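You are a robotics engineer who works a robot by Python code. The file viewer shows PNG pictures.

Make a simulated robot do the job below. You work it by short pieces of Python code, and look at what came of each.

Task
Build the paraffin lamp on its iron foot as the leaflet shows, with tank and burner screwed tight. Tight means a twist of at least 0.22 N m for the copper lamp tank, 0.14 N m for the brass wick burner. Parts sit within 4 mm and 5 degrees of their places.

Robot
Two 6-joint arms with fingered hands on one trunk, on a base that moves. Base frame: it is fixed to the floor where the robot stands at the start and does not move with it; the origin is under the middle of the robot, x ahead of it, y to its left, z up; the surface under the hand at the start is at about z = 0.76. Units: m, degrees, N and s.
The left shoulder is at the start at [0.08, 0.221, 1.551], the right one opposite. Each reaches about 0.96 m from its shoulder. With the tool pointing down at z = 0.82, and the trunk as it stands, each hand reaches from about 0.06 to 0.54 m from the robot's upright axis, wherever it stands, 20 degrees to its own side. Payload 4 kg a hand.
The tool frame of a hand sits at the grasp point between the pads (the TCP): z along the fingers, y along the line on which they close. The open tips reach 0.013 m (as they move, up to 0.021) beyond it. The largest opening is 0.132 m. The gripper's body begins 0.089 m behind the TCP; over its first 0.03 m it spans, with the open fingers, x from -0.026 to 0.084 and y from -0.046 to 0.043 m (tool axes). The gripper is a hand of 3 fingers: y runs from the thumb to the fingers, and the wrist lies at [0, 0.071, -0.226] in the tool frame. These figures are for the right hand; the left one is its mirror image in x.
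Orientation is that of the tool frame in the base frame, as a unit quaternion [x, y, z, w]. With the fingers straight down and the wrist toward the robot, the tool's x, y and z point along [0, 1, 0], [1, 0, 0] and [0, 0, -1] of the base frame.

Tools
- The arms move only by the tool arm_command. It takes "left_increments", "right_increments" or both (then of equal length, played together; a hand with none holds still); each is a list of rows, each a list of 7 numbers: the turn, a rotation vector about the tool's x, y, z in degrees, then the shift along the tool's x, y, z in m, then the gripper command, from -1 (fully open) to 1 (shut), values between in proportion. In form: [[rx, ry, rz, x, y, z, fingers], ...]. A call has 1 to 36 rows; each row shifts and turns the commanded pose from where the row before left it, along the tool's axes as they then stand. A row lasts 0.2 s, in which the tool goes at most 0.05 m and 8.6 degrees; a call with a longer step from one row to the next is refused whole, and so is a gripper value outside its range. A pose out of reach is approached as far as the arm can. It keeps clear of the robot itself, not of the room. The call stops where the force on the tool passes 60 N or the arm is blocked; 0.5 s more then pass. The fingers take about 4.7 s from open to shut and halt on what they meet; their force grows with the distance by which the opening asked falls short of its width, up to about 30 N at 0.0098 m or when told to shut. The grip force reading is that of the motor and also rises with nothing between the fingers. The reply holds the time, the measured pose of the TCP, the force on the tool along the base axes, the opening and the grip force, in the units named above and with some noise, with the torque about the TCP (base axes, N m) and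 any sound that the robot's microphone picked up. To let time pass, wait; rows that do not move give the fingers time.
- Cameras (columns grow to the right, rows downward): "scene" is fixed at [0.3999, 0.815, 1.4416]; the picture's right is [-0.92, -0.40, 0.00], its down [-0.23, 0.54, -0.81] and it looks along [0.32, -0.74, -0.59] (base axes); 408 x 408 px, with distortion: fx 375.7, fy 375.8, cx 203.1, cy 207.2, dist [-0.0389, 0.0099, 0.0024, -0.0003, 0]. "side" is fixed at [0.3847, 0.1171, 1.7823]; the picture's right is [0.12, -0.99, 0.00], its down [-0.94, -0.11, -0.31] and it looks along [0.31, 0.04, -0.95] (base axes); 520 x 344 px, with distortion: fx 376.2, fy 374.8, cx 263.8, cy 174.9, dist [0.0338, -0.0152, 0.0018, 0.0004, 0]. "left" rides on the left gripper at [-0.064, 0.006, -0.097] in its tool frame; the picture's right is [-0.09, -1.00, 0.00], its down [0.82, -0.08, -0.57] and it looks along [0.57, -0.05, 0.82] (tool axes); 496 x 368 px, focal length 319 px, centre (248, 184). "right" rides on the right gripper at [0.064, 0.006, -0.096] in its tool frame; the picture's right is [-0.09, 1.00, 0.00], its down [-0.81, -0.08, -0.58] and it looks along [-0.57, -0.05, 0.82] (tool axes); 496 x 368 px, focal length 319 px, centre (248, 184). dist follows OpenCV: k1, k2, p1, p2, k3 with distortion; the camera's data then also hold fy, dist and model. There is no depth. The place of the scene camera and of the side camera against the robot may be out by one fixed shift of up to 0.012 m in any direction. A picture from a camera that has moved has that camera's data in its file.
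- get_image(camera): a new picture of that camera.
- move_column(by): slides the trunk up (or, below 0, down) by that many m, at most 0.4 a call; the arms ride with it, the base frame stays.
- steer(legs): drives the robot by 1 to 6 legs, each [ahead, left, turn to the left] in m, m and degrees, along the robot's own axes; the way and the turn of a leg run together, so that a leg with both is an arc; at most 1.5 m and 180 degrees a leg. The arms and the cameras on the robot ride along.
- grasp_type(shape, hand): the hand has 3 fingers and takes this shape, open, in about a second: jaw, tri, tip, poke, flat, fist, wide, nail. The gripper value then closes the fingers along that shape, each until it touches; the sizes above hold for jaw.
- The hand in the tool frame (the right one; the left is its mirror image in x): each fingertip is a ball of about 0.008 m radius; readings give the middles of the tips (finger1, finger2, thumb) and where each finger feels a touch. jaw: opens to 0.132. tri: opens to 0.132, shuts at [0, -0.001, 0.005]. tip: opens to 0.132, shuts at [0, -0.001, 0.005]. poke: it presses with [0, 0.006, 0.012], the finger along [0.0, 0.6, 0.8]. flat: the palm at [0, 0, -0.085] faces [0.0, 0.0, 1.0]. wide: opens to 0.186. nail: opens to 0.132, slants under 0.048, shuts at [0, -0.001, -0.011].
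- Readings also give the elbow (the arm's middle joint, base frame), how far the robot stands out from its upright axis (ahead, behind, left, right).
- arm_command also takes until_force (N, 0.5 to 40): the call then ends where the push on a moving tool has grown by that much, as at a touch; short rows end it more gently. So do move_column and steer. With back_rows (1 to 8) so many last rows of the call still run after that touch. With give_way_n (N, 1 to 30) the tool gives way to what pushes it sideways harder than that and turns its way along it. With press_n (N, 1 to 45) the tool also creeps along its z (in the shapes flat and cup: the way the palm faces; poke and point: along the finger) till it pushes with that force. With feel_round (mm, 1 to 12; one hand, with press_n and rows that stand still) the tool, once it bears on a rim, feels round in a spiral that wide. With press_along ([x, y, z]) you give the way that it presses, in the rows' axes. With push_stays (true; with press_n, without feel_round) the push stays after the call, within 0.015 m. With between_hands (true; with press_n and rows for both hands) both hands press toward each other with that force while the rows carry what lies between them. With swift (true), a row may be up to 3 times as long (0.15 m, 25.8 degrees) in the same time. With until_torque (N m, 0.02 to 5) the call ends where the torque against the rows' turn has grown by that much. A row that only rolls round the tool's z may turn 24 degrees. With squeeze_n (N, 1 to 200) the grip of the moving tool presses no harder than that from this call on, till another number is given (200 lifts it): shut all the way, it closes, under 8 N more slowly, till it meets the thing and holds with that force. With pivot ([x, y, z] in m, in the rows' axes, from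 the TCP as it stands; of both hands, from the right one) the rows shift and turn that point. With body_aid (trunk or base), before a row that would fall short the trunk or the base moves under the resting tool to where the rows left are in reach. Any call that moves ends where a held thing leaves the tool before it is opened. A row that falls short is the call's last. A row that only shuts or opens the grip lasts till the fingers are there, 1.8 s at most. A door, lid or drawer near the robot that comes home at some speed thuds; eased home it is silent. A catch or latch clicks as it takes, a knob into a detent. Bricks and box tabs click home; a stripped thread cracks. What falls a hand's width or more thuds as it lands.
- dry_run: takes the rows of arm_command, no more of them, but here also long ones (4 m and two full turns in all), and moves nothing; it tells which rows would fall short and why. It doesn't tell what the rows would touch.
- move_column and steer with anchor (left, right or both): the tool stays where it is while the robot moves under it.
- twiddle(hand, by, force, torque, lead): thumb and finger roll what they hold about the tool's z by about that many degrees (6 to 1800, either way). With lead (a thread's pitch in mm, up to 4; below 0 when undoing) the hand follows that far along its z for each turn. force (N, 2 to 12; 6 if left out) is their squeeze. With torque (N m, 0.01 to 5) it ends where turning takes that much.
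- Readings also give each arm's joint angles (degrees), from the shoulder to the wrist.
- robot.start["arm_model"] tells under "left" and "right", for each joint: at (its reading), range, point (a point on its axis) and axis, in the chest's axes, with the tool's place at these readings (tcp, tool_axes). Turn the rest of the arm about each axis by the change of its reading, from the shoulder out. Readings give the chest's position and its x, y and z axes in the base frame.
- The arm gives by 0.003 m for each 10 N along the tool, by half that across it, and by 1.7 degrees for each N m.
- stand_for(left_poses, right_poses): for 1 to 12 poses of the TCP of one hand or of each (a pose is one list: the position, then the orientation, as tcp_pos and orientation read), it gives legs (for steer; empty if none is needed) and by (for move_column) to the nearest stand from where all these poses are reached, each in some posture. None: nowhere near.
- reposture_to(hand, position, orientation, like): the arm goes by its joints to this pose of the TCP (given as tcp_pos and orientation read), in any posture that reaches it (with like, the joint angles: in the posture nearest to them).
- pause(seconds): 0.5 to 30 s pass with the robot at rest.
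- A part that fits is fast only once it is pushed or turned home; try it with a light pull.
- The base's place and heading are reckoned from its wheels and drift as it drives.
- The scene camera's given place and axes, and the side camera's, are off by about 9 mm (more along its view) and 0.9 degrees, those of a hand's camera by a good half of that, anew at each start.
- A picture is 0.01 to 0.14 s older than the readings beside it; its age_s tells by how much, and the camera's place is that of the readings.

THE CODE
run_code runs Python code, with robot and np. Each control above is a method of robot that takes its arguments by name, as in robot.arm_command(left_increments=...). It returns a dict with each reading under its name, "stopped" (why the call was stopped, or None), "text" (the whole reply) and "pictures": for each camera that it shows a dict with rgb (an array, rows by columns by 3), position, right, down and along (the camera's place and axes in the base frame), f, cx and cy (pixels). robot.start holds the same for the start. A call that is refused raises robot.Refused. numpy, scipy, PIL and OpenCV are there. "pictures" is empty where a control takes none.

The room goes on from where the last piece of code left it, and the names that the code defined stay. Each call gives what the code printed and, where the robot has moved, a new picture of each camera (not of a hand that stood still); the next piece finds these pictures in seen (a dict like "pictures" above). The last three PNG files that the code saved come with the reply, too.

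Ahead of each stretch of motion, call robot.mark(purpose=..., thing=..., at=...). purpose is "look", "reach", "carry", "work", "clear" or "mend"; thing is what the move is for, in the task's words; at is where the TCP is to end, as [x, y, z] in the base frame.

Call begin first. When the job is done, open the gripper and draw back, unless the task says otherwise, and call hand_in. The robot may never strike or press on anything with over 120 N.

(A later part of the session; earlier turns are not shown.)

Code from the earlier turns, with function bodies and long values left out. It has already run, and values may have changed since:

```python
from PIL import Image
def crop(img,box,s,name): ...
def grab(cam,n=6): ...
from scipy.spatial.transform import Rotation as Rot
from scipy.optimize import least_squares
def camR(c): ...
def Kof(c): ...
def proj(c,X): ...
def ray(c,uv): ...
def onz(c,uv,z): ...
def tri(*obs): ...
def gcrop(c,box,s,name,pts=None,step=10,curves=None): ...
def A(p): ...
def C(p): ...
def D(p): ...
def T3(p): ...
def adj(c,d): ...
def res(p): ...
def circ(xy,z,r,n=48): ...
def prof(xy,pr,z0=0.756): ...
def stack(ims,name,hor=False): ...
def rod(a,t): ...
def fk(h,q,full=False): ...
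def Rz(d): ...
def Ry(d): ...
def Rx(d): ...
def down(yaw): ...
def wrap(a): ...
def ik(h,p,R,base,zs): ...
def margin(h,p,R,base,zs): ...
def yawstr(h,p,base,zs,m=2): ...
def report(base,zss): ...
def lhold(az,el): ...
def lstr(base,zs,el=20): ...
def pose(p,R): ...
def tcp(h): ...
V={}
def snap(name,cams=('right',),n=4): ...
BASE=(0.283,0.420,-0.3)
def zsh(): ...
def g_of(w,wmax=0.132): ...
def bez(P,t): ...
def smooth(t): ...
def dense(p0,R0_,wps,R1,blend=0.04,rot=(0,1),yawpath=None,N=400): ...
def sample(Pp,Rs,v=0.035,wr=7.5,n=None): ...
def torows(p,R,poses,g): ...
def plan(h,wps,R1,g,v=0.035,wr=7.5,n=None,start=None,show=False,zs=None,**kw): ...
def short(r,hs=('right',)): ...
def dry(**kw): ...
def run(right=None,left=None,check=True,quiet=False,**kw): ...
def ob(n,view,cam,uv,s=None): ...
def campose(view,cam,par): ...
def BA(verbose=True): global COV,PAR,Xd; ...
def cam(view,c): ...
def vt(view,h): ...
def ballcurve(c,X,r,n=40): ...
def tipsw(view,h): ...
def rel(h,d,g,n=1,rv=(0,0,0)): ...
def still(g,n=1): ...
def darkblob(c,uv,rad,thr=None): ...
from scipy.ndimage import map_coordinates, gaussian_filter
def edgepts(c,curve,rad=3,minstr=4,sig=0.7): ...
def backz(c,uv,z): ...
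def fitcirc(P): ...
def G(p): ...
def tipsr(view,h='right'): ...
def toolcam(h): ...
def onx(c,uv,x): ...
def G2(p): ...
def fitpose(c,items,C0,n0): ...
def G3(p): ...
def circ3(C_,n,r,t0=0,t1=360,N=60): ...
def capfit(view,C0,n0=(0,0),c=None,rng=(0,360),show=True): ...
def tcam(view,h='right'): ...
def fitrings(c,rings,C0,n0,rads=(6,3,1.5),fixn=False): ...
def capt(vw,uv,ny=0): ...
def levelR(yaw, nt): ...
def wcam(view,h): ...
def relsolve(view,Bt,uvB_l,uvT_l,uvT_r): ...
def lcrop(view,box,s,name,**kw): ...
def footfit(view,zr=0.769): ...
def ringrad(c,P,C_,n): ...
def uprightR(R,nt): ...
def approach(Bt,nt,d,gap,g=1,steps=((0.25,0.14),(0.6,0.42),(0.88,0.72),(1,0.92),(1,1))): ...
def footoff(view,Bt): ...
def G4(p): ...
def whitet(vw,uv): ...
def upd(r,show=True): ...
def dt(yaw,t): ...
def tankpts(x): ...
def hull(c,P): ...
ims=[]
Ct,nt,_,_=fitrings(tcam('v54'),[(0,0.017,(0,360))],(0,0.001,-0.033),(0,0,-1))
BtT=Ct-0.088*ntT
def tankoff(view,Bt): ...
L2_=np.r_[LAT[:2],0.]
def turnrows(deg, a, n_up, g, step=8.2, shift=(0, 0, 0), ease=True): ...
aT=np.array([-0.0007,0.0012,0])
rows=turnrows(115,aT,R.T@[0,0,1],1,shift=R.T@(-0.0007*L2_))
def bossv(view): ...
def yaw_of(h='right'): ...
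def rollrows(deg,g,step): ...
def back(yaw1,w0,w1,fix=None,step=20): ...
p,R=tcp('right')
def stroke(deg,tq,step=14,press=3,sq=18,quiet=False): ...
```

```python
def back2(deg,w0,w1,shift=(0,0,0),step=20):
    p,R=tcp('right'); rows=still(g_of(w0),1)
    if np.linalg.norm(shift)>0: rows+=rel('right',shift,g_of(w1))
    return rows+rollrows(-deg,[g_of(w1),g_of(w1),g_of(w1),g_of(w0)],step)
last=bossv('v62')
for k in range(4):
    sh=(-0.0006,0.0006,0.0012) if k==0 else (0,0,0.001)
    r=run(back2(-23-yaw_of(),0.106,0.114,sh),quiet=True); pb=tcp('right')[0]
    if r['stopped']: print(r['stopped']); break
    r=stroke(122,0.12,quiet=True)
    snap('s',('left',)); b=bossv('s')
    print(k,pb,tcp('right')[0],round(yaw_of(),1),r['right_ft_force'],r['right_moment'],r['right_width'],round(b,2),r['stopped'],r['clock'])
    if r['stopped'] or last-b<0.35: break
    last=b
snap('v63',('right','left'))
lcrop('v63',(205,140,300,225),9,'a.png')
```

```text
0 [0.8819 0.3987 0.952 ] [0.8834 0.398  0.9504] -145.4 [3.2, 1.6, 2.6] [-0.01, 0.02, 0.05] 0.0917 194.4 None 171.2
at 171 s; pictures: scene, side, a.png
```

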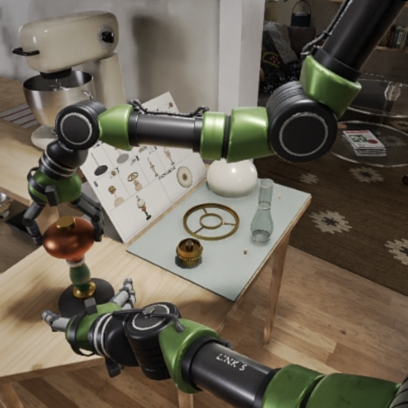

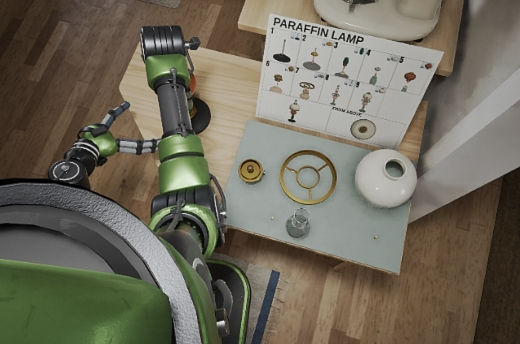

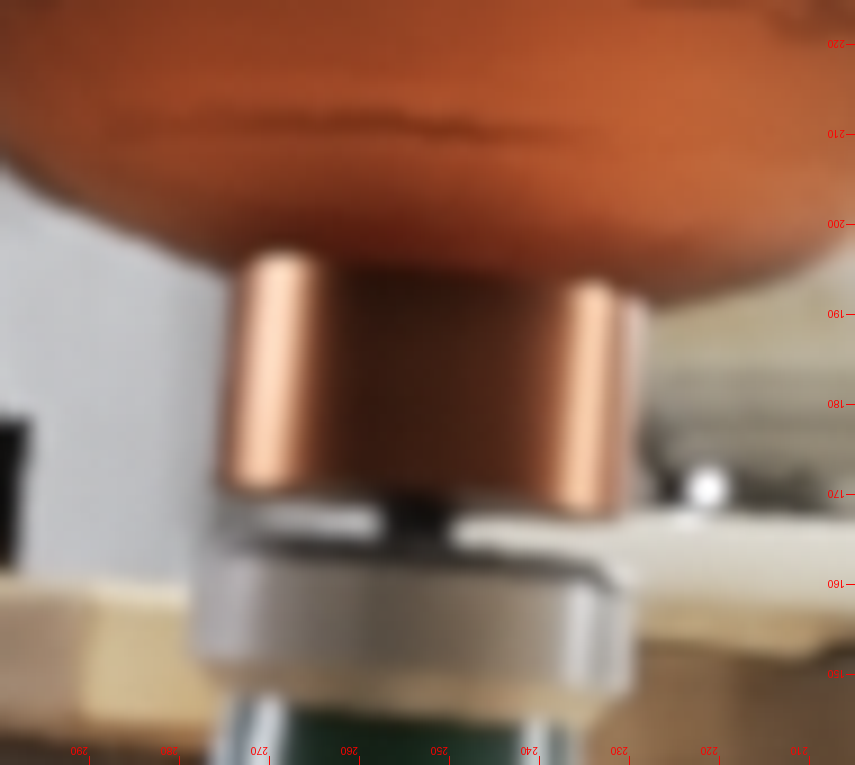

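```python
def shift_of(v0,v1,box,cn='left',x0=(0,0)):
    a=gaussian_filter(V[v0][cn]['rgb'].astype(float),(0.7,0.7,0)); b=gaussian_filter(V[v1][cn]['rgb'].astype(float),(0.7,0.7,0))
    vv,uu=np.mgrid[box[1]:box[3],box[0]:box[2]]; A=a[vv,uu]
    def f(x): return (np.stack([map_coordinates(b[...,k],[vv+x[1],uu+x[0]],order=3) for k in range(3)],-1)*x[2]-A).ravel()
    return least_squares(f,[x0[0]+0.01,x0[1]+0.01,1],loss='soft_l1',f_scale=3).x[:2]
def gapm(v,guess=0):
    t=shift_of('v59',v,(232,188,276,206),x0=(0,guess)); w=shift_of('v59',v,(236,138,272,156)); return t,w,(t[1]-w[1])*0.71
for v in('v58','v60','v61','v62','v63'): print(v,gapm(v))
```

```text
v58 (array([-0.7399,  3.7263]), array([-0.5814,  0.0154]), np.float64(2.634760706898971))
v60 (array([-0.6185, -0.8841]), array([-0.6815, -0.2596]), np.float64(-0.4433524249553567))
v61 (array([-0.2811, -0.7512]), array([-0.3219, -0.0634]), np.float64(-0.48835271613428016))
v62 (array([-0.3481, -1.495 ]), array([-0.3142, -0.3648]), np.float64(-0.80244490285126))
v63 (array([-0.4062, -1.6539]), array([-0.5303, -0.0574]), np.float64(-1.1335604170671116))
at 171 s; pictures: none, as the robot has not moved
```

```python
last=gapm('v63')[2]
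for k in range(5):
    sh=(0.0004,0.0002,0.001) if k==0 else (0,0,0.001)
    r=run(back2(-18-yaw_of(),0.105,0.113,sh),quiet=True); pb=tcp('right')[0]
    if r['stopped']: print(r['stopped']); break
    r=stroke(129,0.12,step=16,quiet=True)
    snap('s',('left',)); b=gapm('s',last/0.71-0.6)
    print(k,pb,tcp('right')[0],round(yaw_of(),1),r['right_ft_force'],r['right_moment'],r['right_width'],b,r['stopped'],r['clock'])
    if r['stopped'] or last-b[2]<0.2: break
    last=b[2]
snap('v64',('right','left'))
lcrop('v64',(205,140,300,225),9,'a.png')
```

```text
0 [0.8829 0.3979 0.9497] [0.8841 0.3973 0.9479] -147.1 [3.1, -0.4, 4.6] [0.01, 0.03, 0.01] 0.0894 (array([ 0.0248, -2.3772]), array([-0.0916, -0.2299]), np.float64(-1.5245820893876156)) None 178.4
1 [0.8811 0.3974 0.9465] [0.8846 0.3978 0.945 ] -146.9 [2.5, -0.4, 4.0] [-0.09, 0.1, 0.04] 0.0896 (array([-0.0122, -2.8536]), array([-0.1951, -0.1379]), np.float64(-1.9281202990141273)) None 185.8
2 [0.8827 0.3992 0.9436] [0.8851 0.3967 0.9405] -146.9 [4.8, -1.6, 2.5] [-0.06, 0.13, 0.02] 0.0881 (array([-0.0298, -3.3168]), array([-0.2073,  0.004 ]), np.float64(-2.3577317269681894)) None 193.6
3 [0.8812 0.3986 0.9407] [0.8854 0.3978 0.9386] -147.1 [4.2, -2.4, 2.7] [-0.09, 0.16, 0.03] 0.087 (array([ 0.3191, -3.7208]), array([ 0.0066, -0.0199]), np.float64(-2.6276709249670276)) None 200.9
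4 [0.8813 0.3979 0.938 ] [0.8838 0.3976 0.936 ] -146.7 [4.8, -0.9, 2.7] [-0.09, 0.14, 0.06] 0.0877 (array([-0.3776, -4.4179]), array([-0.7057,  0.1289]), np.float64(-3.2282528228778182)) None 208.3
at 208 s; pictures: scene, right, side, a.png
```

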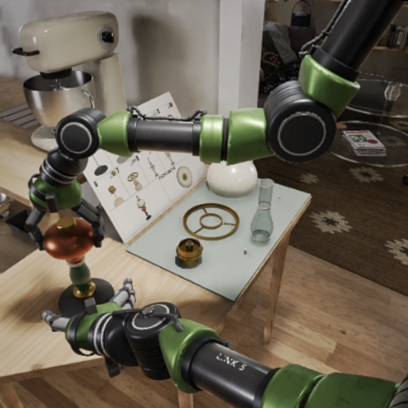

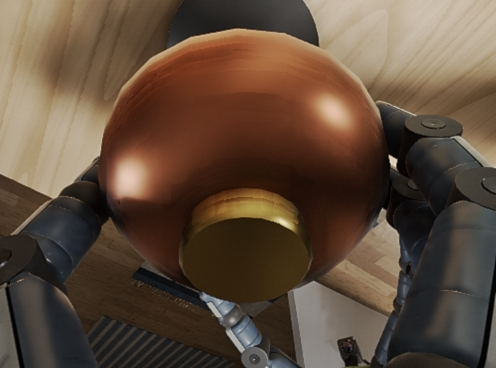

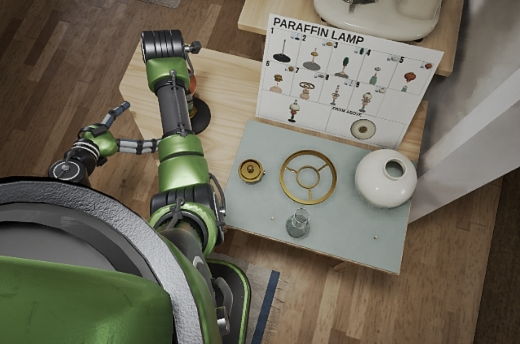

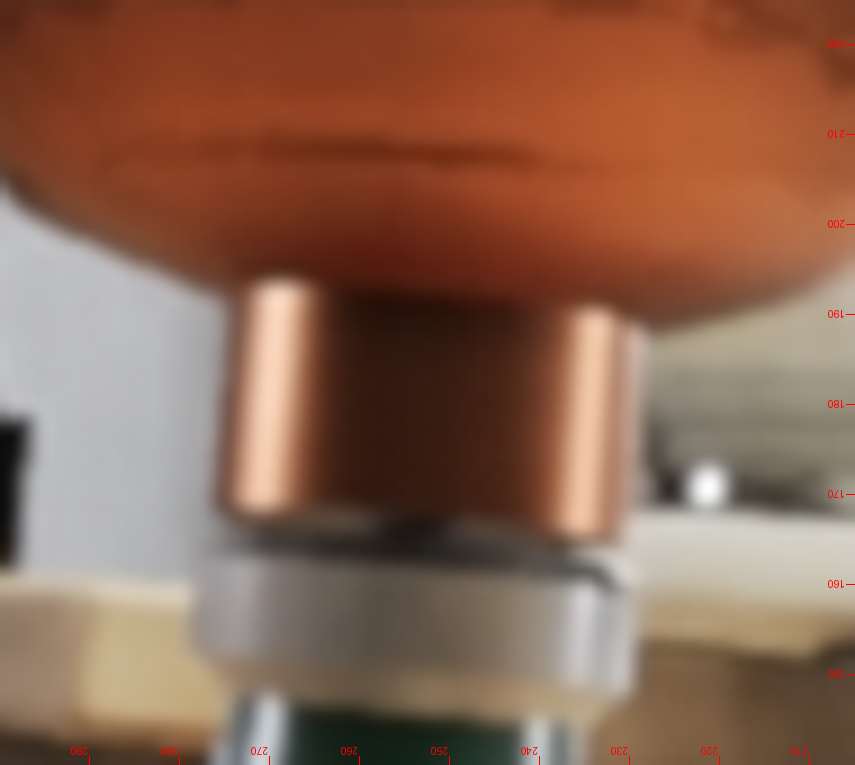

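```python
def back3(deg,w0,w1,goal,step=20):
    p,R=tcp('right'); d=np.asarray(goal,float)-p; d[:2]*=0.4; rows=still(g_of(w0),1)
    n=1 if abs(d[2])<0.007 else 2
    rows+=rel('right',d,g_of(w1),n=n)
    return rows+rollrows(-deg,[g_of(w1),g_of(w1),g_of(w1),g_of(w0)],step)
last=gapm('v64',-4.4)[2]
for k in range(4):
    r=run(back3(-18-yaw_of(),0.105,0.113,(0.8848,0.3972,0.9545+last*0.001)),quiet=True); pb=tcp('right')[0]
    if r['stopped']: print(r['stopped']); break
    r=stroke(129,0.11,step=16 if k<2 else 12,quiet=True)
    snap('s',('left',)); b=gapm('s',last/0.71-0.6)
    print(k,pb,tcp('right')[0],round(yaw_of(),1),r['right_ft_force'],r['right_moment'],r['right_width'],b,r['stopped'],r['clock'])
    if r['stopped'] or last-b[2]<0.15: break
    last=b[2]
print(r['text'])
snap('v65',('right','left'))
lcrop('v65',(205,140,300,225),9,'a.png')
```

```text
0 [0.8822 0.3983 0.9488] [0.8839 0.3981 0.9475] -147.0 [4.9, 0.8, 2.4] [0.04, -0.05, 0.08] 0.0933 (array([-0.1235, -5.1554]), array([-0.5241, -0.042 ]), np.float64(-3.630473643737976)) None 215.9
1 [0.8809 0.398  0.9485] [0.8839 0.399  0.9464] -147.2 [3.8, 2.3, 2.1] [-0.04, 0.08, 0.02] 0.0929 (array([-0.3558, -5.6939]), array([-0.8405,  0.0484]), np.float64(-4.077067879604185)) None 223.6
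2 [0.8829 0.3972 0.9484] [0.8826 0.3968 0.9477] -147.0 [2.6, 2.0, 3.9] [0.06, -0.08, 0.03] 0.0911 (array([ 0.0278, -6.5282]), array([-0.4877, -0.2831]), np.float64(-4.434072811420856)) None 231.2
3 [0.8812 0.3981 0.9489] [0.8836 0.3979 0.9475] -142.2 [1.6, 1.1, -0.2] [-0.02, -0.05, -0.14] 0.0912 (array([ 0.0099, -6.6092]), array([-0.5241, -0.1429]), np.float64(-4.591056059349054)) stopped in row 13 (right hand): the torque grew by the amount asked; the commanded pose is now the measured one 239.0
clock: 239.0
left_tcp_pos: [0.7848, 0.4799, 0.8914]
left_orientation: [0.8, -0.307, 0.481, 0.185]
left_ft_force: [0.3, -0.5, -0.3]
left_moment: [0.02, -0.02, -0.02]
left_width: 0.1318
left_grip_force: 0.0
left_shape: jaw
left_fingertips: [[-0.0118, 0.0737, 0.0053], [0.0121, 0.0745, 0.0047], [-0.0002, -0.0748, 0.0037]]
left_joint angles: [-19.3, -15.1, 0.0, 82.4, -91.1, -19.8, -9.8]
left_elbow: [0.3038, 0.6628, 1.1629]
right_tcp_pos: [0.8836, 0.3979, 0.9475]
right_orientation: [0.898, -0.44, -0.001, -0.002]
right_ft_force: [1.6, 1.1, -0.2]
right_moment: [-0.02, -0.05, -0.14]
right_width: 0.0912
right_grip_force: 18.1
right_shape: jaw
right_fingertips: [[0.0114, 0.0549, 0.0053], [-0.0124, 0.0546, 0.0053], [-0.0005, -0.0562, 0.0026]]
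right_touch: [[0.01, 0.0501, 0.0041], [-0.0106, 0.0507, 0.0049], [-0.0012, -0.05, 0.005]]
right_joint angles: [-18.5, 17.3, 0.0, 76.5, 15.3, -56.1, 156.3]
right_elbow: [0.4984, 0.244, 1.1866]
right joints allow a turn about the tool's z of: [10.0, -140.0]
trunk travel left (down, up): [-0.785, 0.055]
robot x, y, heading: [0.2799, 0.4177, -0.3]
stands out: [0.672, 0.29, 0.313, 0.311]
chest position: [0.2833, 0.4221, 1.5363]
chest axes: [[1.0, -0.006, -0.0022], [0.006, 1.0, -0.0003], [0.0022, 0.0003, 1.0]]
stopped in row 13 (right hand): the torque grew by the amount asked; the commanded pose is now the measured one
at 239 s; pictures: scene, right, side, a.png
```

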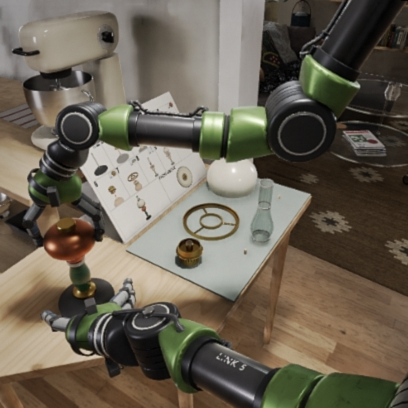

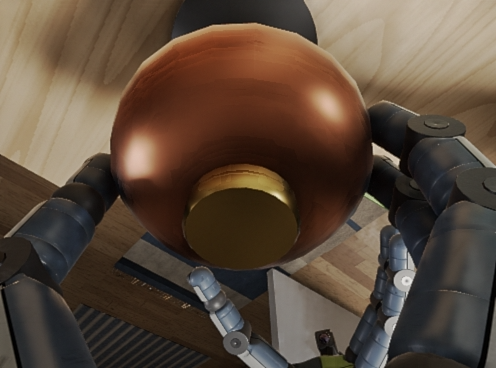

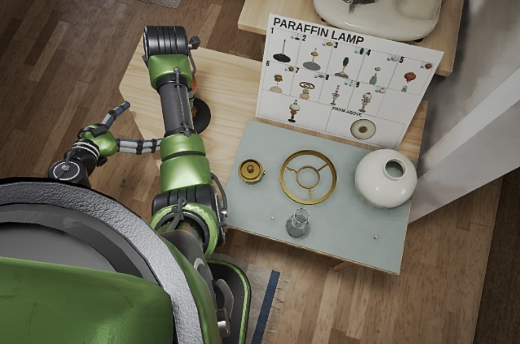

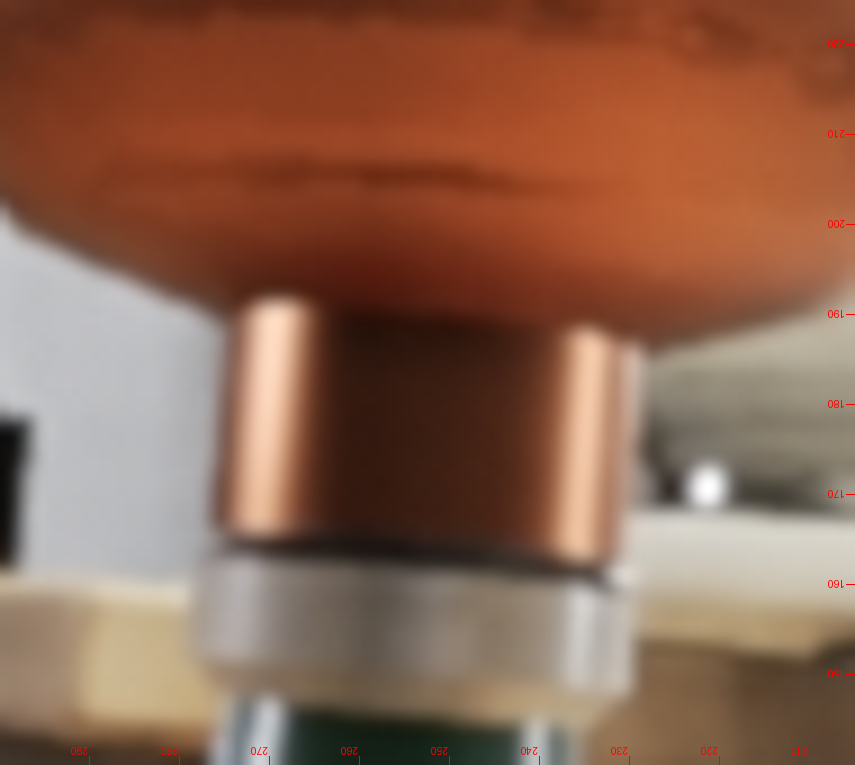

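```python
def meanFM(n=12,h='right'):
    F=[];M=[];P=[];Y=[]
    for i in range(n):
        g=robot.get_image(camera='left'); F.append(g[h+'_ft_force']); M.append(g[h+'_moment']); P.append(g[h+'_tcp_pos'])
        R=Rot.from_quat(g[h+'_orientation']).as_matrix(); Y.append(np.degrees(np.arctan2(R[1,1],R[0,1])))
    F,M,P=map(np.array,(F,M,P)); print('F',F.mean(0).round(2),'M',M.mean(0).round(3),'sd',M.std(0).round(3),'p',P.mean(0),'sd',P.std(0),'yaw %.2f'%np.mean(Y),'t',g.get('clock'))
    return F.mean(0),M.mean(0),P.mean(0)
g=robot.get_image(camera='left'); print(list(g.keys()))
if 'right_moment' in g: meanFM()
```

```text
['stopped', 'text', 'taken', 'pictures']
at 239 s; pictures: none, as the robot has not moved
```

```python
def tight(deg,n,press,guard,sq=None,pre=2):
    kw=dict(press_n=press,until_torque=guard)
    if sq: kw['squeeze_n']=sq
    r=run(still(1,pre)+[[0,0,deg/n,0,0,0,1] for i in range(n)],quiet=True,**kw)
    print(tcp('right')[0],round(yaw_of(),1),'F',r['right_ft_force'],'M',r['right_moment'],r['right_width'],r['right_grip_force'],r['stopped'],r['clock'],r['right_fingertips'],r['right_joint angles'][-1],[ (k,v) for k,v in r.items() if 'sound' in k or 'heard' in k])
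    return r
r=tight(6,6,8,0.5,sq=24)
print(r['text'][-400:])
```

```text
[0.8851 0.3976 0.9476] -147.3 F [0.0, 1.5, 8.9] M [-0.03, 0.05, 0.24] 0.0907 23.8 None 241.0 [[0.0114, 0.0549, 0.0053], [-0.0126, 0.0557, 0.0048], [0.0005, -0.0546, 0.003]] 162.9 []
: [-19.2, 17.1, 0.0, 76.4, 11.0, -54.3, 162.9]
right_elbow: [0.4993, 0.2504, 1.183]
right joints allow a turn about the tool's z of: [0.0, -140.0]
trunk travel left (down, up): [-0.785, 0.055]
robot x, y, heading: [0.2799, 0.4177, -0.3]
stands out: [0.676, 0.29, 0.313, 0.311]
chest position: [0.2817, 0.4211, 1.5374]
chest axes: [[1.0, -0.0059, -0.001], [0.0059, 1.0, -0.0005], [0.001, 0.0004, 1.0]]
at 241 s; pictures: scene, right, side
```

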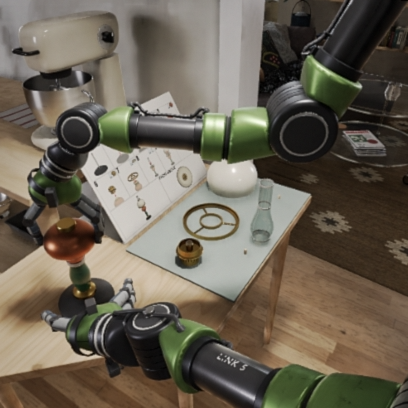

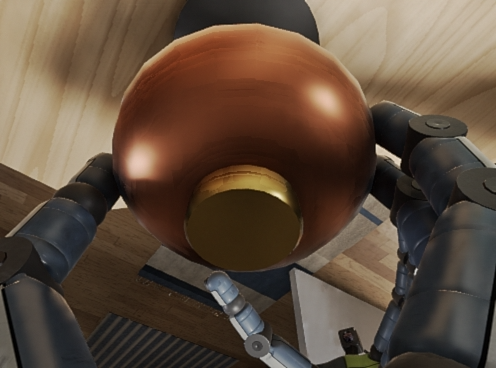

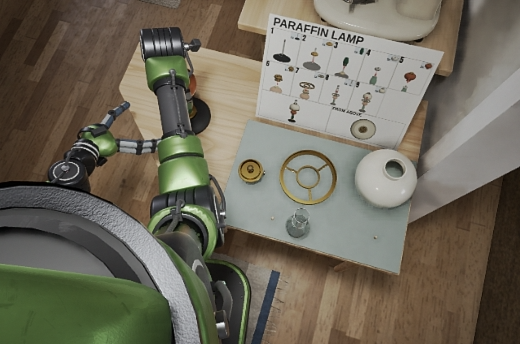

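```python
print(dry(right_increments=[[0,0,0.9,0,0,0,1]]*5))
r=tight(4.5,5,8,0.22,pre=0)
```

```text
{}
[0.8852 0.3975 0.9477] -152.0 F [0.0, 0.7, 7.4] M [0.01, 0.04, 0.33] 0.0907 23.9 None 242.6 [[0.0114, 0.0549, 0.0053], [-0.0126, 0.0557, 0.0048], [0.0005, -0.0546, 0.003]] 169.5 []
at 243 s; pictures: scene, right, side
```

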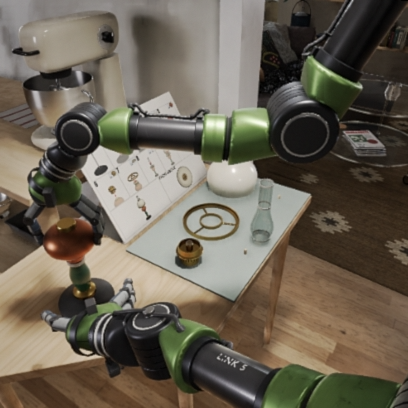

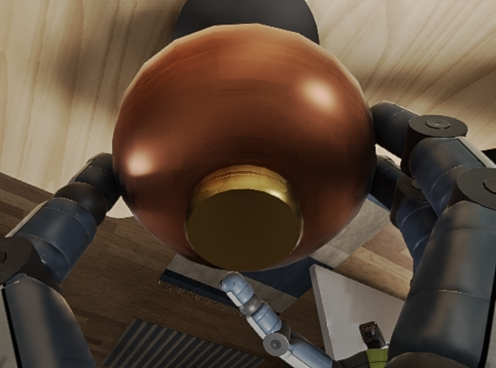

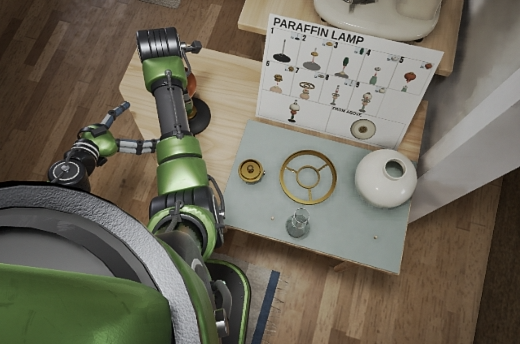

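```python
for i in range(3):
    r=upd(robot.pause(seconds=0.5),False); print(r['right_moment'],r['right_ft_force'],r['right_tcp_pos'])
snap('v66',('right','left','scene','side'))
# burner views
B0=np.array([0.7222,0.194,0.80]); lst=[]
for v in V:
    for cn in ('right','left'):
        if cn in V[v]:
            c=wcam(v,cn); d=B0-np.asarray(c['position'])
            if d@np.asarray(c['along'])<=0: continue
            u=proj(c,[B0])[0]; H,W=c['rgb'].shape[:2]
            if 0<u[0]<W and 0<u[1]<H: print(v,cn,u.round(),round(np.linalg.norm(d),3),round(np.degrees(np.arcsin(-d[2]/np.linalg.norm(d)))))
ims=[]
for cn in('scene','side'):
    c=cam('v51',cn); u=proj(c,[B0])[0].astype(int); ims.append(gcrop(c,(u[0]-22,u[1]-22,u[0]+22,u[1]+22),13,'t.png'))
stack(ims,'a.png',True)
```

```text
[-0.02, -0.01, 0.28] [-0.6, 0.7, 7.0] [0.8852, 0.3975, 0.9477]
[-0.01, 0.05, 0.27] [-0.1, 0.3, 7.1] [0.8852, 0.3975, 0.9477]
[-0.01, -0.02, 0.27] [0.2, 0.7, 7.3] [0.8852, 0.3975, 0.9477]
v1 right [ 80. 172.] 0.413 49
v2 right [215. 240.] 0.325 45
v3 right [332. 226.] 0.223 45
Traceback (most recent call last):
  File "code100", line 9, in <module>
    c=wcam(v,cn); d=B0-np.asarray(c['position'])
  File "code48", line 3, in wcam
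    c=tcam(view,h); p,R=vt(view,h); c['position']=p+R@c['position']
                        ~~^^^^^^^^
  File "code18", line 3, in vt
    s=V[view]['st']; return np.array(s[h+'_tcp_pos']),Rot.from_quat(s[h+'_orientation']).as_matrix()
      ~~~~~~~^^^^^^
KeyError: 'st'
at 244 s; pictures: scene, side
```

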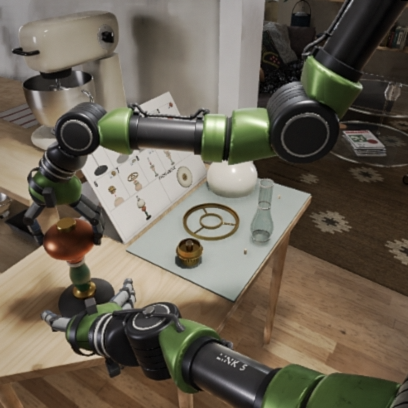

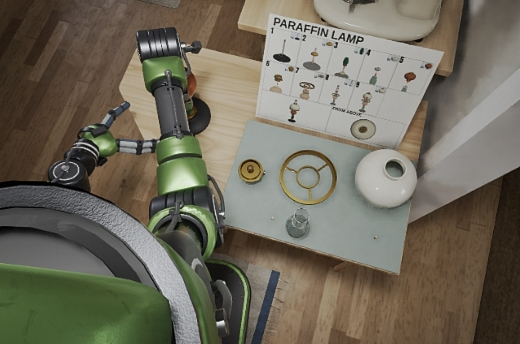

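```python
rows=still(g_of(0.104),1)+rel('right',(-0.0005,0,0.003),g_of(0.104))+rollrows(-24,g_of(0.104),12)
r=run(rows,quiet=True); print(tcp('right')[0],yaw_of(),r['right_moment'])
r=tight(8,8,10,0.42,sq=24,pre=4)
```

```text
[0.8827 0.3988 0.9456] -128.17484936162992 [-0.02, -0.02, 0.02]
[0.8851 0.3984 0.9433] -135.4 F [-1.7, -0.6, 11.0] M [-0.09, 0.07, 0.33] 0.0906 23.8 None 251.1 [[0.0125, 0.0556, 0.005], [-0.0119, 0.0552, 0.0049], [0.0, -0.0532, 0.0039]] 147.3 []
at 251 s; pictures: scene, right, side
```

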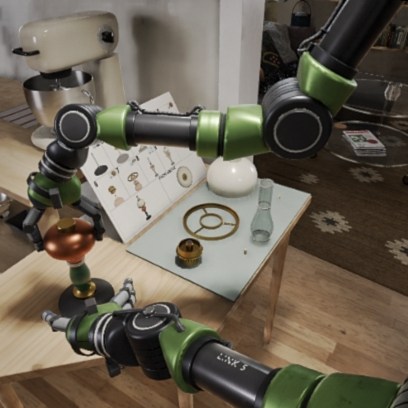

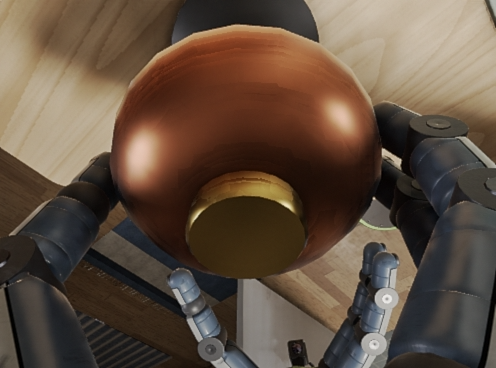

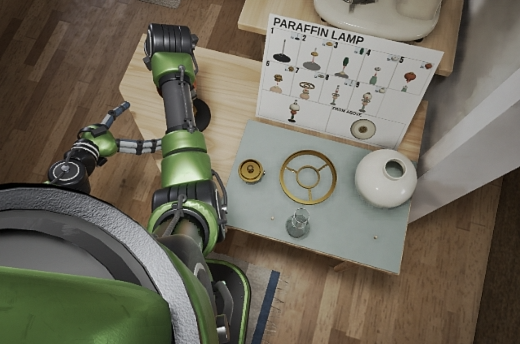

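```python
for i in range(3):
    r=upd(robot.pause(seconds=0.5),False); print(r['right_moment'],r['right_ft_force'],r['right_tcp_pos'])
snap('v67',('right','left','scene','side'))
lst=[]
for v in V:
    if 'st' not in V[v]: continue
    for cn in ('right','left'):
        if cn in V[v]:
            c=wcam(v,cn); d=B0-np.asarray(c['position'])
            if d@np.asarray(c['along'])<=0: continue
            u=proj(c,[B0])[0]; H,W=c['rgb'].shape[:2]
            if 0<u[0]<W and 0<u[1]<H: lst.append((v,cn,u.round(),round(np.linalg.norm(d),3),round(np.degrees(np.arcsin(-d[2]/np.linalg.norm(d))))))
for l in lst: print(l)
```

```text
[-0.11, 0.09, 0.33] [-2.1, 0.0, 11.4] [0.8851, 0.3984, 0.9433]
[-0.11, 0.08, 0.33] [-1.2, -0.4, 11.2] [0.8851, 0.3984, 0.9433]
[-0.05, 0.08, 0.32] [-1.2, -0.2, 10.1] [0.8851, 0.3984, 0.9433]
('v1', 'right', array([ 80., 172.]), np.float64(0.413), 49)
('v2', 'right', array([215., 240.]), np.float64(0.325), 45)
('v3', 'right', array([332., 226.]), np.float64(0.223), 45)
('v4', 'right', array([369., 323.]), np.float64(0.187), 30)
('v5', 'right', array([377., 332.]), np.float64(0.187), 28)
('v6', 'right', array([373., 325.]), np.float64(0.188), 29)
('v7', 'right', array([374., 331.]), np.float64(0.186), 28)
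('v8', 'right', array([360., 295.]), np.float64(0.197), 34)
('v9', 'right', array([360., 296.]), np.float64(0.198), 34)
('v10', 'right', array([383., 360.]), np.float64(0.178), 24)
('v11', 'right', array([460., 353.]), np.float64(0.185), 23)
('v12', 'right', array([462., 350.]), np.float64(0.184), 23)
('v13', 'right', array([438., 311.]), np.float64(0.193), 28)
('v14', 'right', array([434., 294.]), np.float64(0.203), 29)
('v15', 'right', array([434., 294.]), np.float64(0.203), 29)
('v16', 'right', array([453., 322.]), np.float64(0.195), 25)
('v17', 'right', array([439., 331.]), np.float64(0.2), 22)
('v18', 'right', array([457., 333.]), np.float64(0.204), 21)
('v19', 'right', array([458., 333.]), np.float64(0.204), 21)
('v20', 'right', array([408., 321.]), np.float64(0.197), 26)
('v21', 'right', array([397., 324.]), np.float64(0.195), 26)
('v22', 'right', array([397., 324.]), np.float64(0.195), 26)
('v23', 'right', array([445., 356.]), np.float64(0.192), 22)
('v24', 'right', array([453., 358.]), np.float64(0.193), 21)
('v25', 'right', array([444., 339.]), np.float64(0.197), 24)
('v55', 'right', array([231., 261.]), np.float64(0.433), 42)
('v56', 'right', array([236., 269.]), np.float64(0.426), 40)
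('v57', 'right', array([235., 270.]), np.float64(0.424), 40)
('v58', 'right', array([234., 273.]), np.float64(0.419), 39)
('v59', 'right', array([234., 277.]), np.float64(0.418), 38)
('v61', 'right', array([211., 277.]), np.float64(0.416), 39)
at 253 s; pictures: scene, side
```

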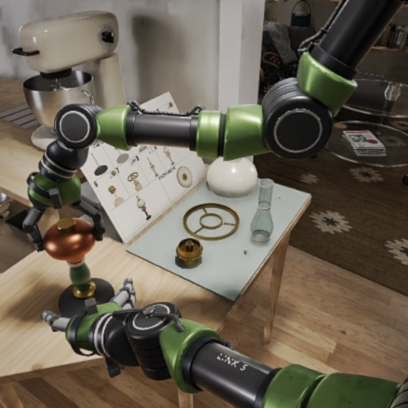

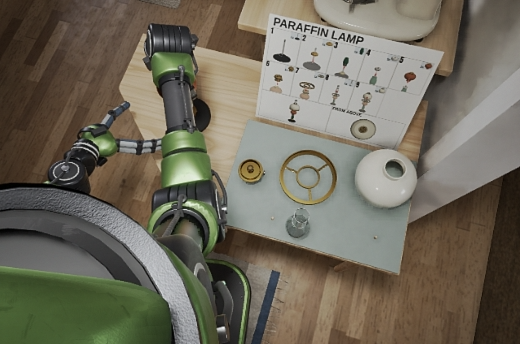

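```python
ims=[]
for v in('v3','v4','v8','v14','v21','v20'):
    c=wcam(v,'right'); u=proj(c,[B0])[0].astype(int); box=(u[0]-75,u[1]-75,u[0]+75,u[1]+55)
    ims.append(gcrop(c,box,3.4,'t.png',step=0).rotate(180))
stack(ims[:3],'t1.png',True); stack(ims[3:],'t2.png',True)
stack([Image.open('t1.png'),Image.open('t2.png')],'a.png')
import os
for f in('t.png','t1.png','t2.png'): os.remove(f)
```

```text
at 253 s; pictures: a.png
```

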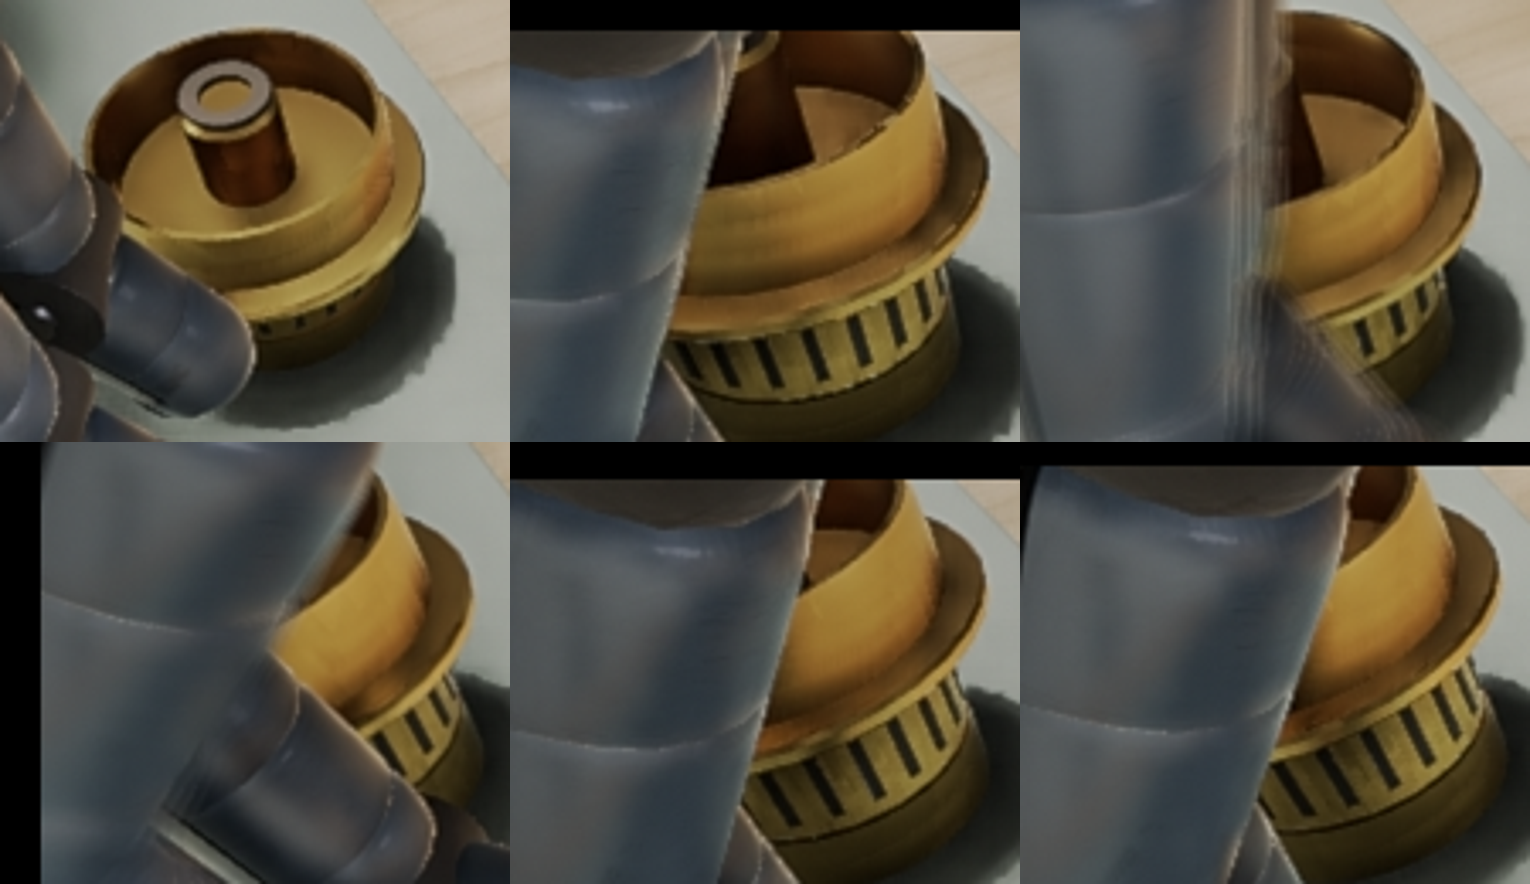

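```python
c=wcam('v3','right'); u=proj(c,[B0])[0].astype(int)
def P3(X,Y): return (u[0]+75-X/3.4,u[1]+55-Y/3.4)
wick=[P3(178,100),P3(272,92),P3(226,60),P3(226,131),P3(195,70),P3(258,118)]
top=[P3(83,160),P3(110,95),P3(180,43),P3(260,27),P3(340,48),P3(385,110),P3(355,190),P3(280,228),P3(200,240),P3(135,228)]
fl=[P3(385,90),P3(415,125),P3(424,170),P3(405,225),P3(350,275),P3(270,303)]
wb=[P3(392,185),P3(365,235),P3(310,272),P3(230,292)]
ib=[P3(122,190),P3(150,130),P3(290,85),P3(350,105)]
for nm,pts in(('wick',wick),('top',top),('flange',fl),('wallbase',wb),('inner floor',ib)):
    for z in (0.796,0.80,0.804,0.808,0.812,0.816,0.82,0.824):
        X=np.array([onz(c,q,z) for q in pts]); d=np.linalg.norm(X[:,:2]-[0.7222,0.194],axis=1); print(nm,z,fitcirc(X)[0],'fixed c: r %.4f sd %.4f'%(d.mean(),d.std()))
```

```text
wick 0.796 [0.6918 0.2043 0.0111] fixed c: r 0.0326 sd 0.0086
wick 0.8 [0.6962 0.2028 0.0108] fixed c: r 0.0281 sd 0.0084
wick 0.804 [0.7006 0.2013 0.0106] fixed c: r 0.0235 sd 0.0081
wick 0.808 [0.705  0.1998 0.0103] fixed c: r 0.0191 sd 0.0079
wick 0.812 [0.7094 0.1983 0.01  ] fixed c: r 0.0148 sd 0.0075
wick 0.816 [0.7138 0.1967 0.0097] fixed c: r 0.0112 sd 0.0063
wick 0.82 [0.7182 0.1952 0.0095] fixed c: r 0.0095 sd 0.0032
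wick 0.824 [0.7226 0.1937 0.0092] fixed c: r 0.0089 sd 0.0006
top 0.796 [0.7017 0.2013 0.0314] fixed c: r 0.0340 sd 0.0153
top 0.8 [0.7058 0.1999 0.0306] fixed c: r 0.0322 sd 0.0123
top 0.804 [0.71   0.1984 0.0298] fixed c: r 0.0306 sd 0.0093
top 0.808 [0.7141 0.197  0.0291] fixed c: r 0.0293 sd 0.0061
top 0.812 [0.7183 0.1956 0.0283] fixed c: r 0.0283 sd 0.0029
top 0.816 [0.7224 0.1941 0.0275] fixed c: r 0.0276 sd 0.0006
top 0.82 [0.7266 0.1927 0.0267] fixed c: r 0.0272 sd 0.0036
top 0.824 [0.7308 0.1913 0.026 ] fixed c: r 0.0272 sd 0.0067
flange 0.796 [0.7165 0.1978 0.0339] fixed c: r 0.0325 sd 0.0042
flange 0.8 [0.7202 0.1965 0.033 ] fixed c: r 0.0330 sd 0.0020
flange 0.804 [0.724  0.1951 0.0322] fixed c: r 0.0338 sd 0.0004
flange 0.808 [0.7278 0.1938 0.0314] fixed c: r 0.0349 sd 0.0021
flange 0.812 [0.7316 0.1924 0.0305] fixed c: r 0.0362 sd 0.0038
flange 0.816 [0.7354 0.1911 0.0297] fixed c: r 0.0379 sd 0.0053
flange 0.82 [0.7392 0.1897 0.0289] fixed c: r 0.0398 sd 0.0065
flange 0.824 [0.743  0.1884 0.028 ] fixed c: r 0.0419 sd 0.0075
wallbase 0.796 [0.7154 0.1958 0.0299] fixed c: r 0.0244 sd 0.0015
wallbase 0.8 [0.7192 0.1945 0.0291] fixed c: r 0.0267 sd 0.0005
wallbase 0.804 [0.7231 0.1932 0.0284] fixed c: r 0.0291 sd 0.0004
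wallbase 0.808 [0.7269 0.1919 0.0276] fixed c: r 0.0318 sd 0.0011
wallbase 0.812 [0.7307 0.1906 0.0269] fixed c: r 0.0345 sd 0.0017
wallbase 0.816 [0.7346 0.1893 0.0262] fixed c: r 0.0374 sd 0.0021
wallbase 0.82 [0.7384 0.188  0.0254] fixed c: r 0.0404 sd 0.0024
wallbase 0.824 [0.7422 0.1867 0.0247] fixed c: r 0.0434 sd 0.0027
inner floor 0.796 [0.7151 0.1971 0.0262] fixed c: r 0.0309 sd 0.0019
inner floor 0.8 [0.7189 0.1958 0.0255] fixed c: r 0.0276 sd 0.0011
inner floor 0.804 [0.7228 0.1945 0.0249] fixed c: r 0.0246 sd 0.0005
inner floor 0.808 [0.7266 0.1931 0.0242] fixed c: r 0.0220 sd 0.0013
inner floor 0.812 [0.7304 0.1918 0.0236] fixed c: r 0.0199 sd 0.0026
inner floor 0.816 [0.7343 0.1904 0.023 ] fixed c: r 0.0187 sd 0.0040
inner floor 0.82 [0.7381 0.1891 0.0223] fixed c: r 0.0183 sd 0.0052
inner floor 0.824 [0.7419 0.1878 0.0217] fixed c: r 0.0191 sd 0.0061
at 253 s; pictures: none, as the robot has not moved
```

```python
print('              '+''.join(str(abs(y)//10%10) for y in range(-180,180,10)))
for zs in(1.536,1.565,1.59):
    print(zs)
    for nm,p_ in(('burner',(0.7222,0.194,0.8165)),('burner up',(0.7222,0.194,0.9)),('ring',(0.7303,0.033,0.775)),('chim',(0.58,0.054,0.93)),('chim up',(0.6,0.08,1.1)),('shade',(0.741,-0.171,0.875)),('shade up',(0.741,-0.171,1.0)),('L1.03',(0.884,0.397,1.03)),('L1.05',(0.884,0.397,1.05)),('L1.17',(0.884,0.397,1.17)),('L1.22',(0.884,0.397,1.22)),('L1.32',(0.884,0.397,1.32))):
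        print('%-13s'%nm,yawstr('right',p_,BASE,zs))
# collar position now
for v in('v66','v67'):
    c=wcam(v,'right'); print(fitrings(c,[(0,0.017,(0,360))],(0.884,0.397,0.9835),(0,0,1),rads=(8,3,1.5),fixn=True))
```

```text
876543210987654321012345678901234567
1.536
burner        .#################.#################
burner up     .###########.............###########
ring          ##################################.#
chim          ########..............###########.##
chim up       #####......................#####...#
shade         ########............###########..###
shade up      #######..............##########..###
L1.03         ##.###########..............########
L1.05         ##.##########...............########
L1.17         #...#######...................######
L1.22         #...######.....................#####
L1.32         #...###...........................##
1.565
burner        .###################################
burner up     .############...........############
ring          ##########............##############
chim          #########.............###########.##
chim up       ######....................#######..#
shade         ######................##########.###
shade up      ########............###########..###
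L1.03         ##.############............#########
L1.05         ##.###########.............#########
L1.17         ##..#######...................######
L1.22         #...######.....................#####
L1.32         #...####.........................###
1.59
burner        .###################################
burner up     .#############........##############
ring          #######..................###########
chim          #########............############.##
chim up       ######....................#######..#
shade         ####....................########.###
shade up      #########..........############..###
L1.03         ##.#############.........###########
L1.05         ##.############...........##########
L1.17         ##..########.................#######
L1.22         #...#######...................######
L1.32         #...#####.......................####
(array([0.8829, 0.397 , 0.9847]), array([0., 0., 1.]), np.float64(0.09319752343484727), [43])
(array([0.882 , 0.3974, 0.9825]), array([0., 0., 1.]), np.float64(0.11102305289831249), [54])
at 253 s; pictures: none, as the robot has not moved
```

```python
robot.mark(purpose="clear",thing="copper lamp tank",at=[0.884,0.397,1.0])
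r=run(still(g_of(0.112),1),quiet=True)
r=upd(robot.move_column(by=0.054),False); short(r,('right','left'))
snap('v68',('right','left'))
print(zsh())
p,R=tcp('right')
tgt=np.array([0.7222,0.194,0.865])
rows=plan('right',[p+[0,0,0.035],(0.80,0.29,1.02),(0.7222,0.194,0.93),tgt],down(-125),-1,v=0.04,blend=0.05)
for i,rw in enumerate(rows): rw[6]=float(np.interp(i,[2,len(rows)-2],[g_of(0.112),g_of(0.078)]))
robot.mark(purpose="reach",thing="brass wick burner",at=[0.7222,0.194,0.8165])
r=run(rows)
snap('v69',('right','left','side','scene'))
c=wcam('v69','right'); bx=(0.7222,0.194)
gcrop(c,(100,0,400,260),3,'a.png',step=20,curves=[circ(bx,0.8165,0.0283),circ(bx,0.803,0.0337),circ(bx,0.8235,0.009)])
lcrop('v69',(100,50,400,300),3,'b.png')
```

```text
t 256.4 stopped=None
right p=[0.8863 0.3982 0.9971] yaw=-134.9 z=[-0.0052 -0.0022 -1.    ] F=[-1.1, 0.4, 0.2] M=[0.02, 0.03, 0.03] w=0.1115 gf=0.1 q=[-17.7, 18.5, 0.0, 74.1, 20.6, -57.9, 146.8]
   tips [[0.0121, 0.064, 0.0039], [-0.0121, 0.0647, 0.006], [0.0001, -0.0655, 0.0043]]
left p=[0.7846 0.4782 0.9456] yaw=-132.0 z=[ 0.6561 -0.5914 -0.4687] F=[-0.3, 0.7, 0.9] M=[0.01, -0.01, 0.04] w=0.1318 gf=0.1 q=[-19.4, -15.0, 0.0, 82.3, -91.1, -19.9, -9.8]
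   tips [[-0.0118, 0.0737, 0.0053], [0.0121, 0.0745, 0.0047], [-0.0002, -0.0748, 0.0037]]
   trunk [-0.839, 0.001] base [0.2799, 0.4177, -0.3]
1.59
t 260.0 stopped=None
right p=[0.7212 0.1946 0.8645] yaw=-124.8 z=[-0.0013  0.0025 -1.    ] F=[-0.3, -0.7, 1.1] M=[-0.02, 0.01, 0.02] w=0.0791 gf=0.0 q=[10.7, -4.9, 0.0, 80.5, 41.2, -63.6, 98.9]
   tips [[0.0118, 0.0463, 0.005], [-0.0118, 0.0471, 0.0058], [0.0007, -0.0477, 0.0036]]
   right joints allow a turn about the tool's z of: [50.0, -300.0]
   trunk [-0.839, 0.001] base [0.2799, 0.4177, -0.3]
at 260 s; pictures: scene, right, left, side, a.png, b.png
```

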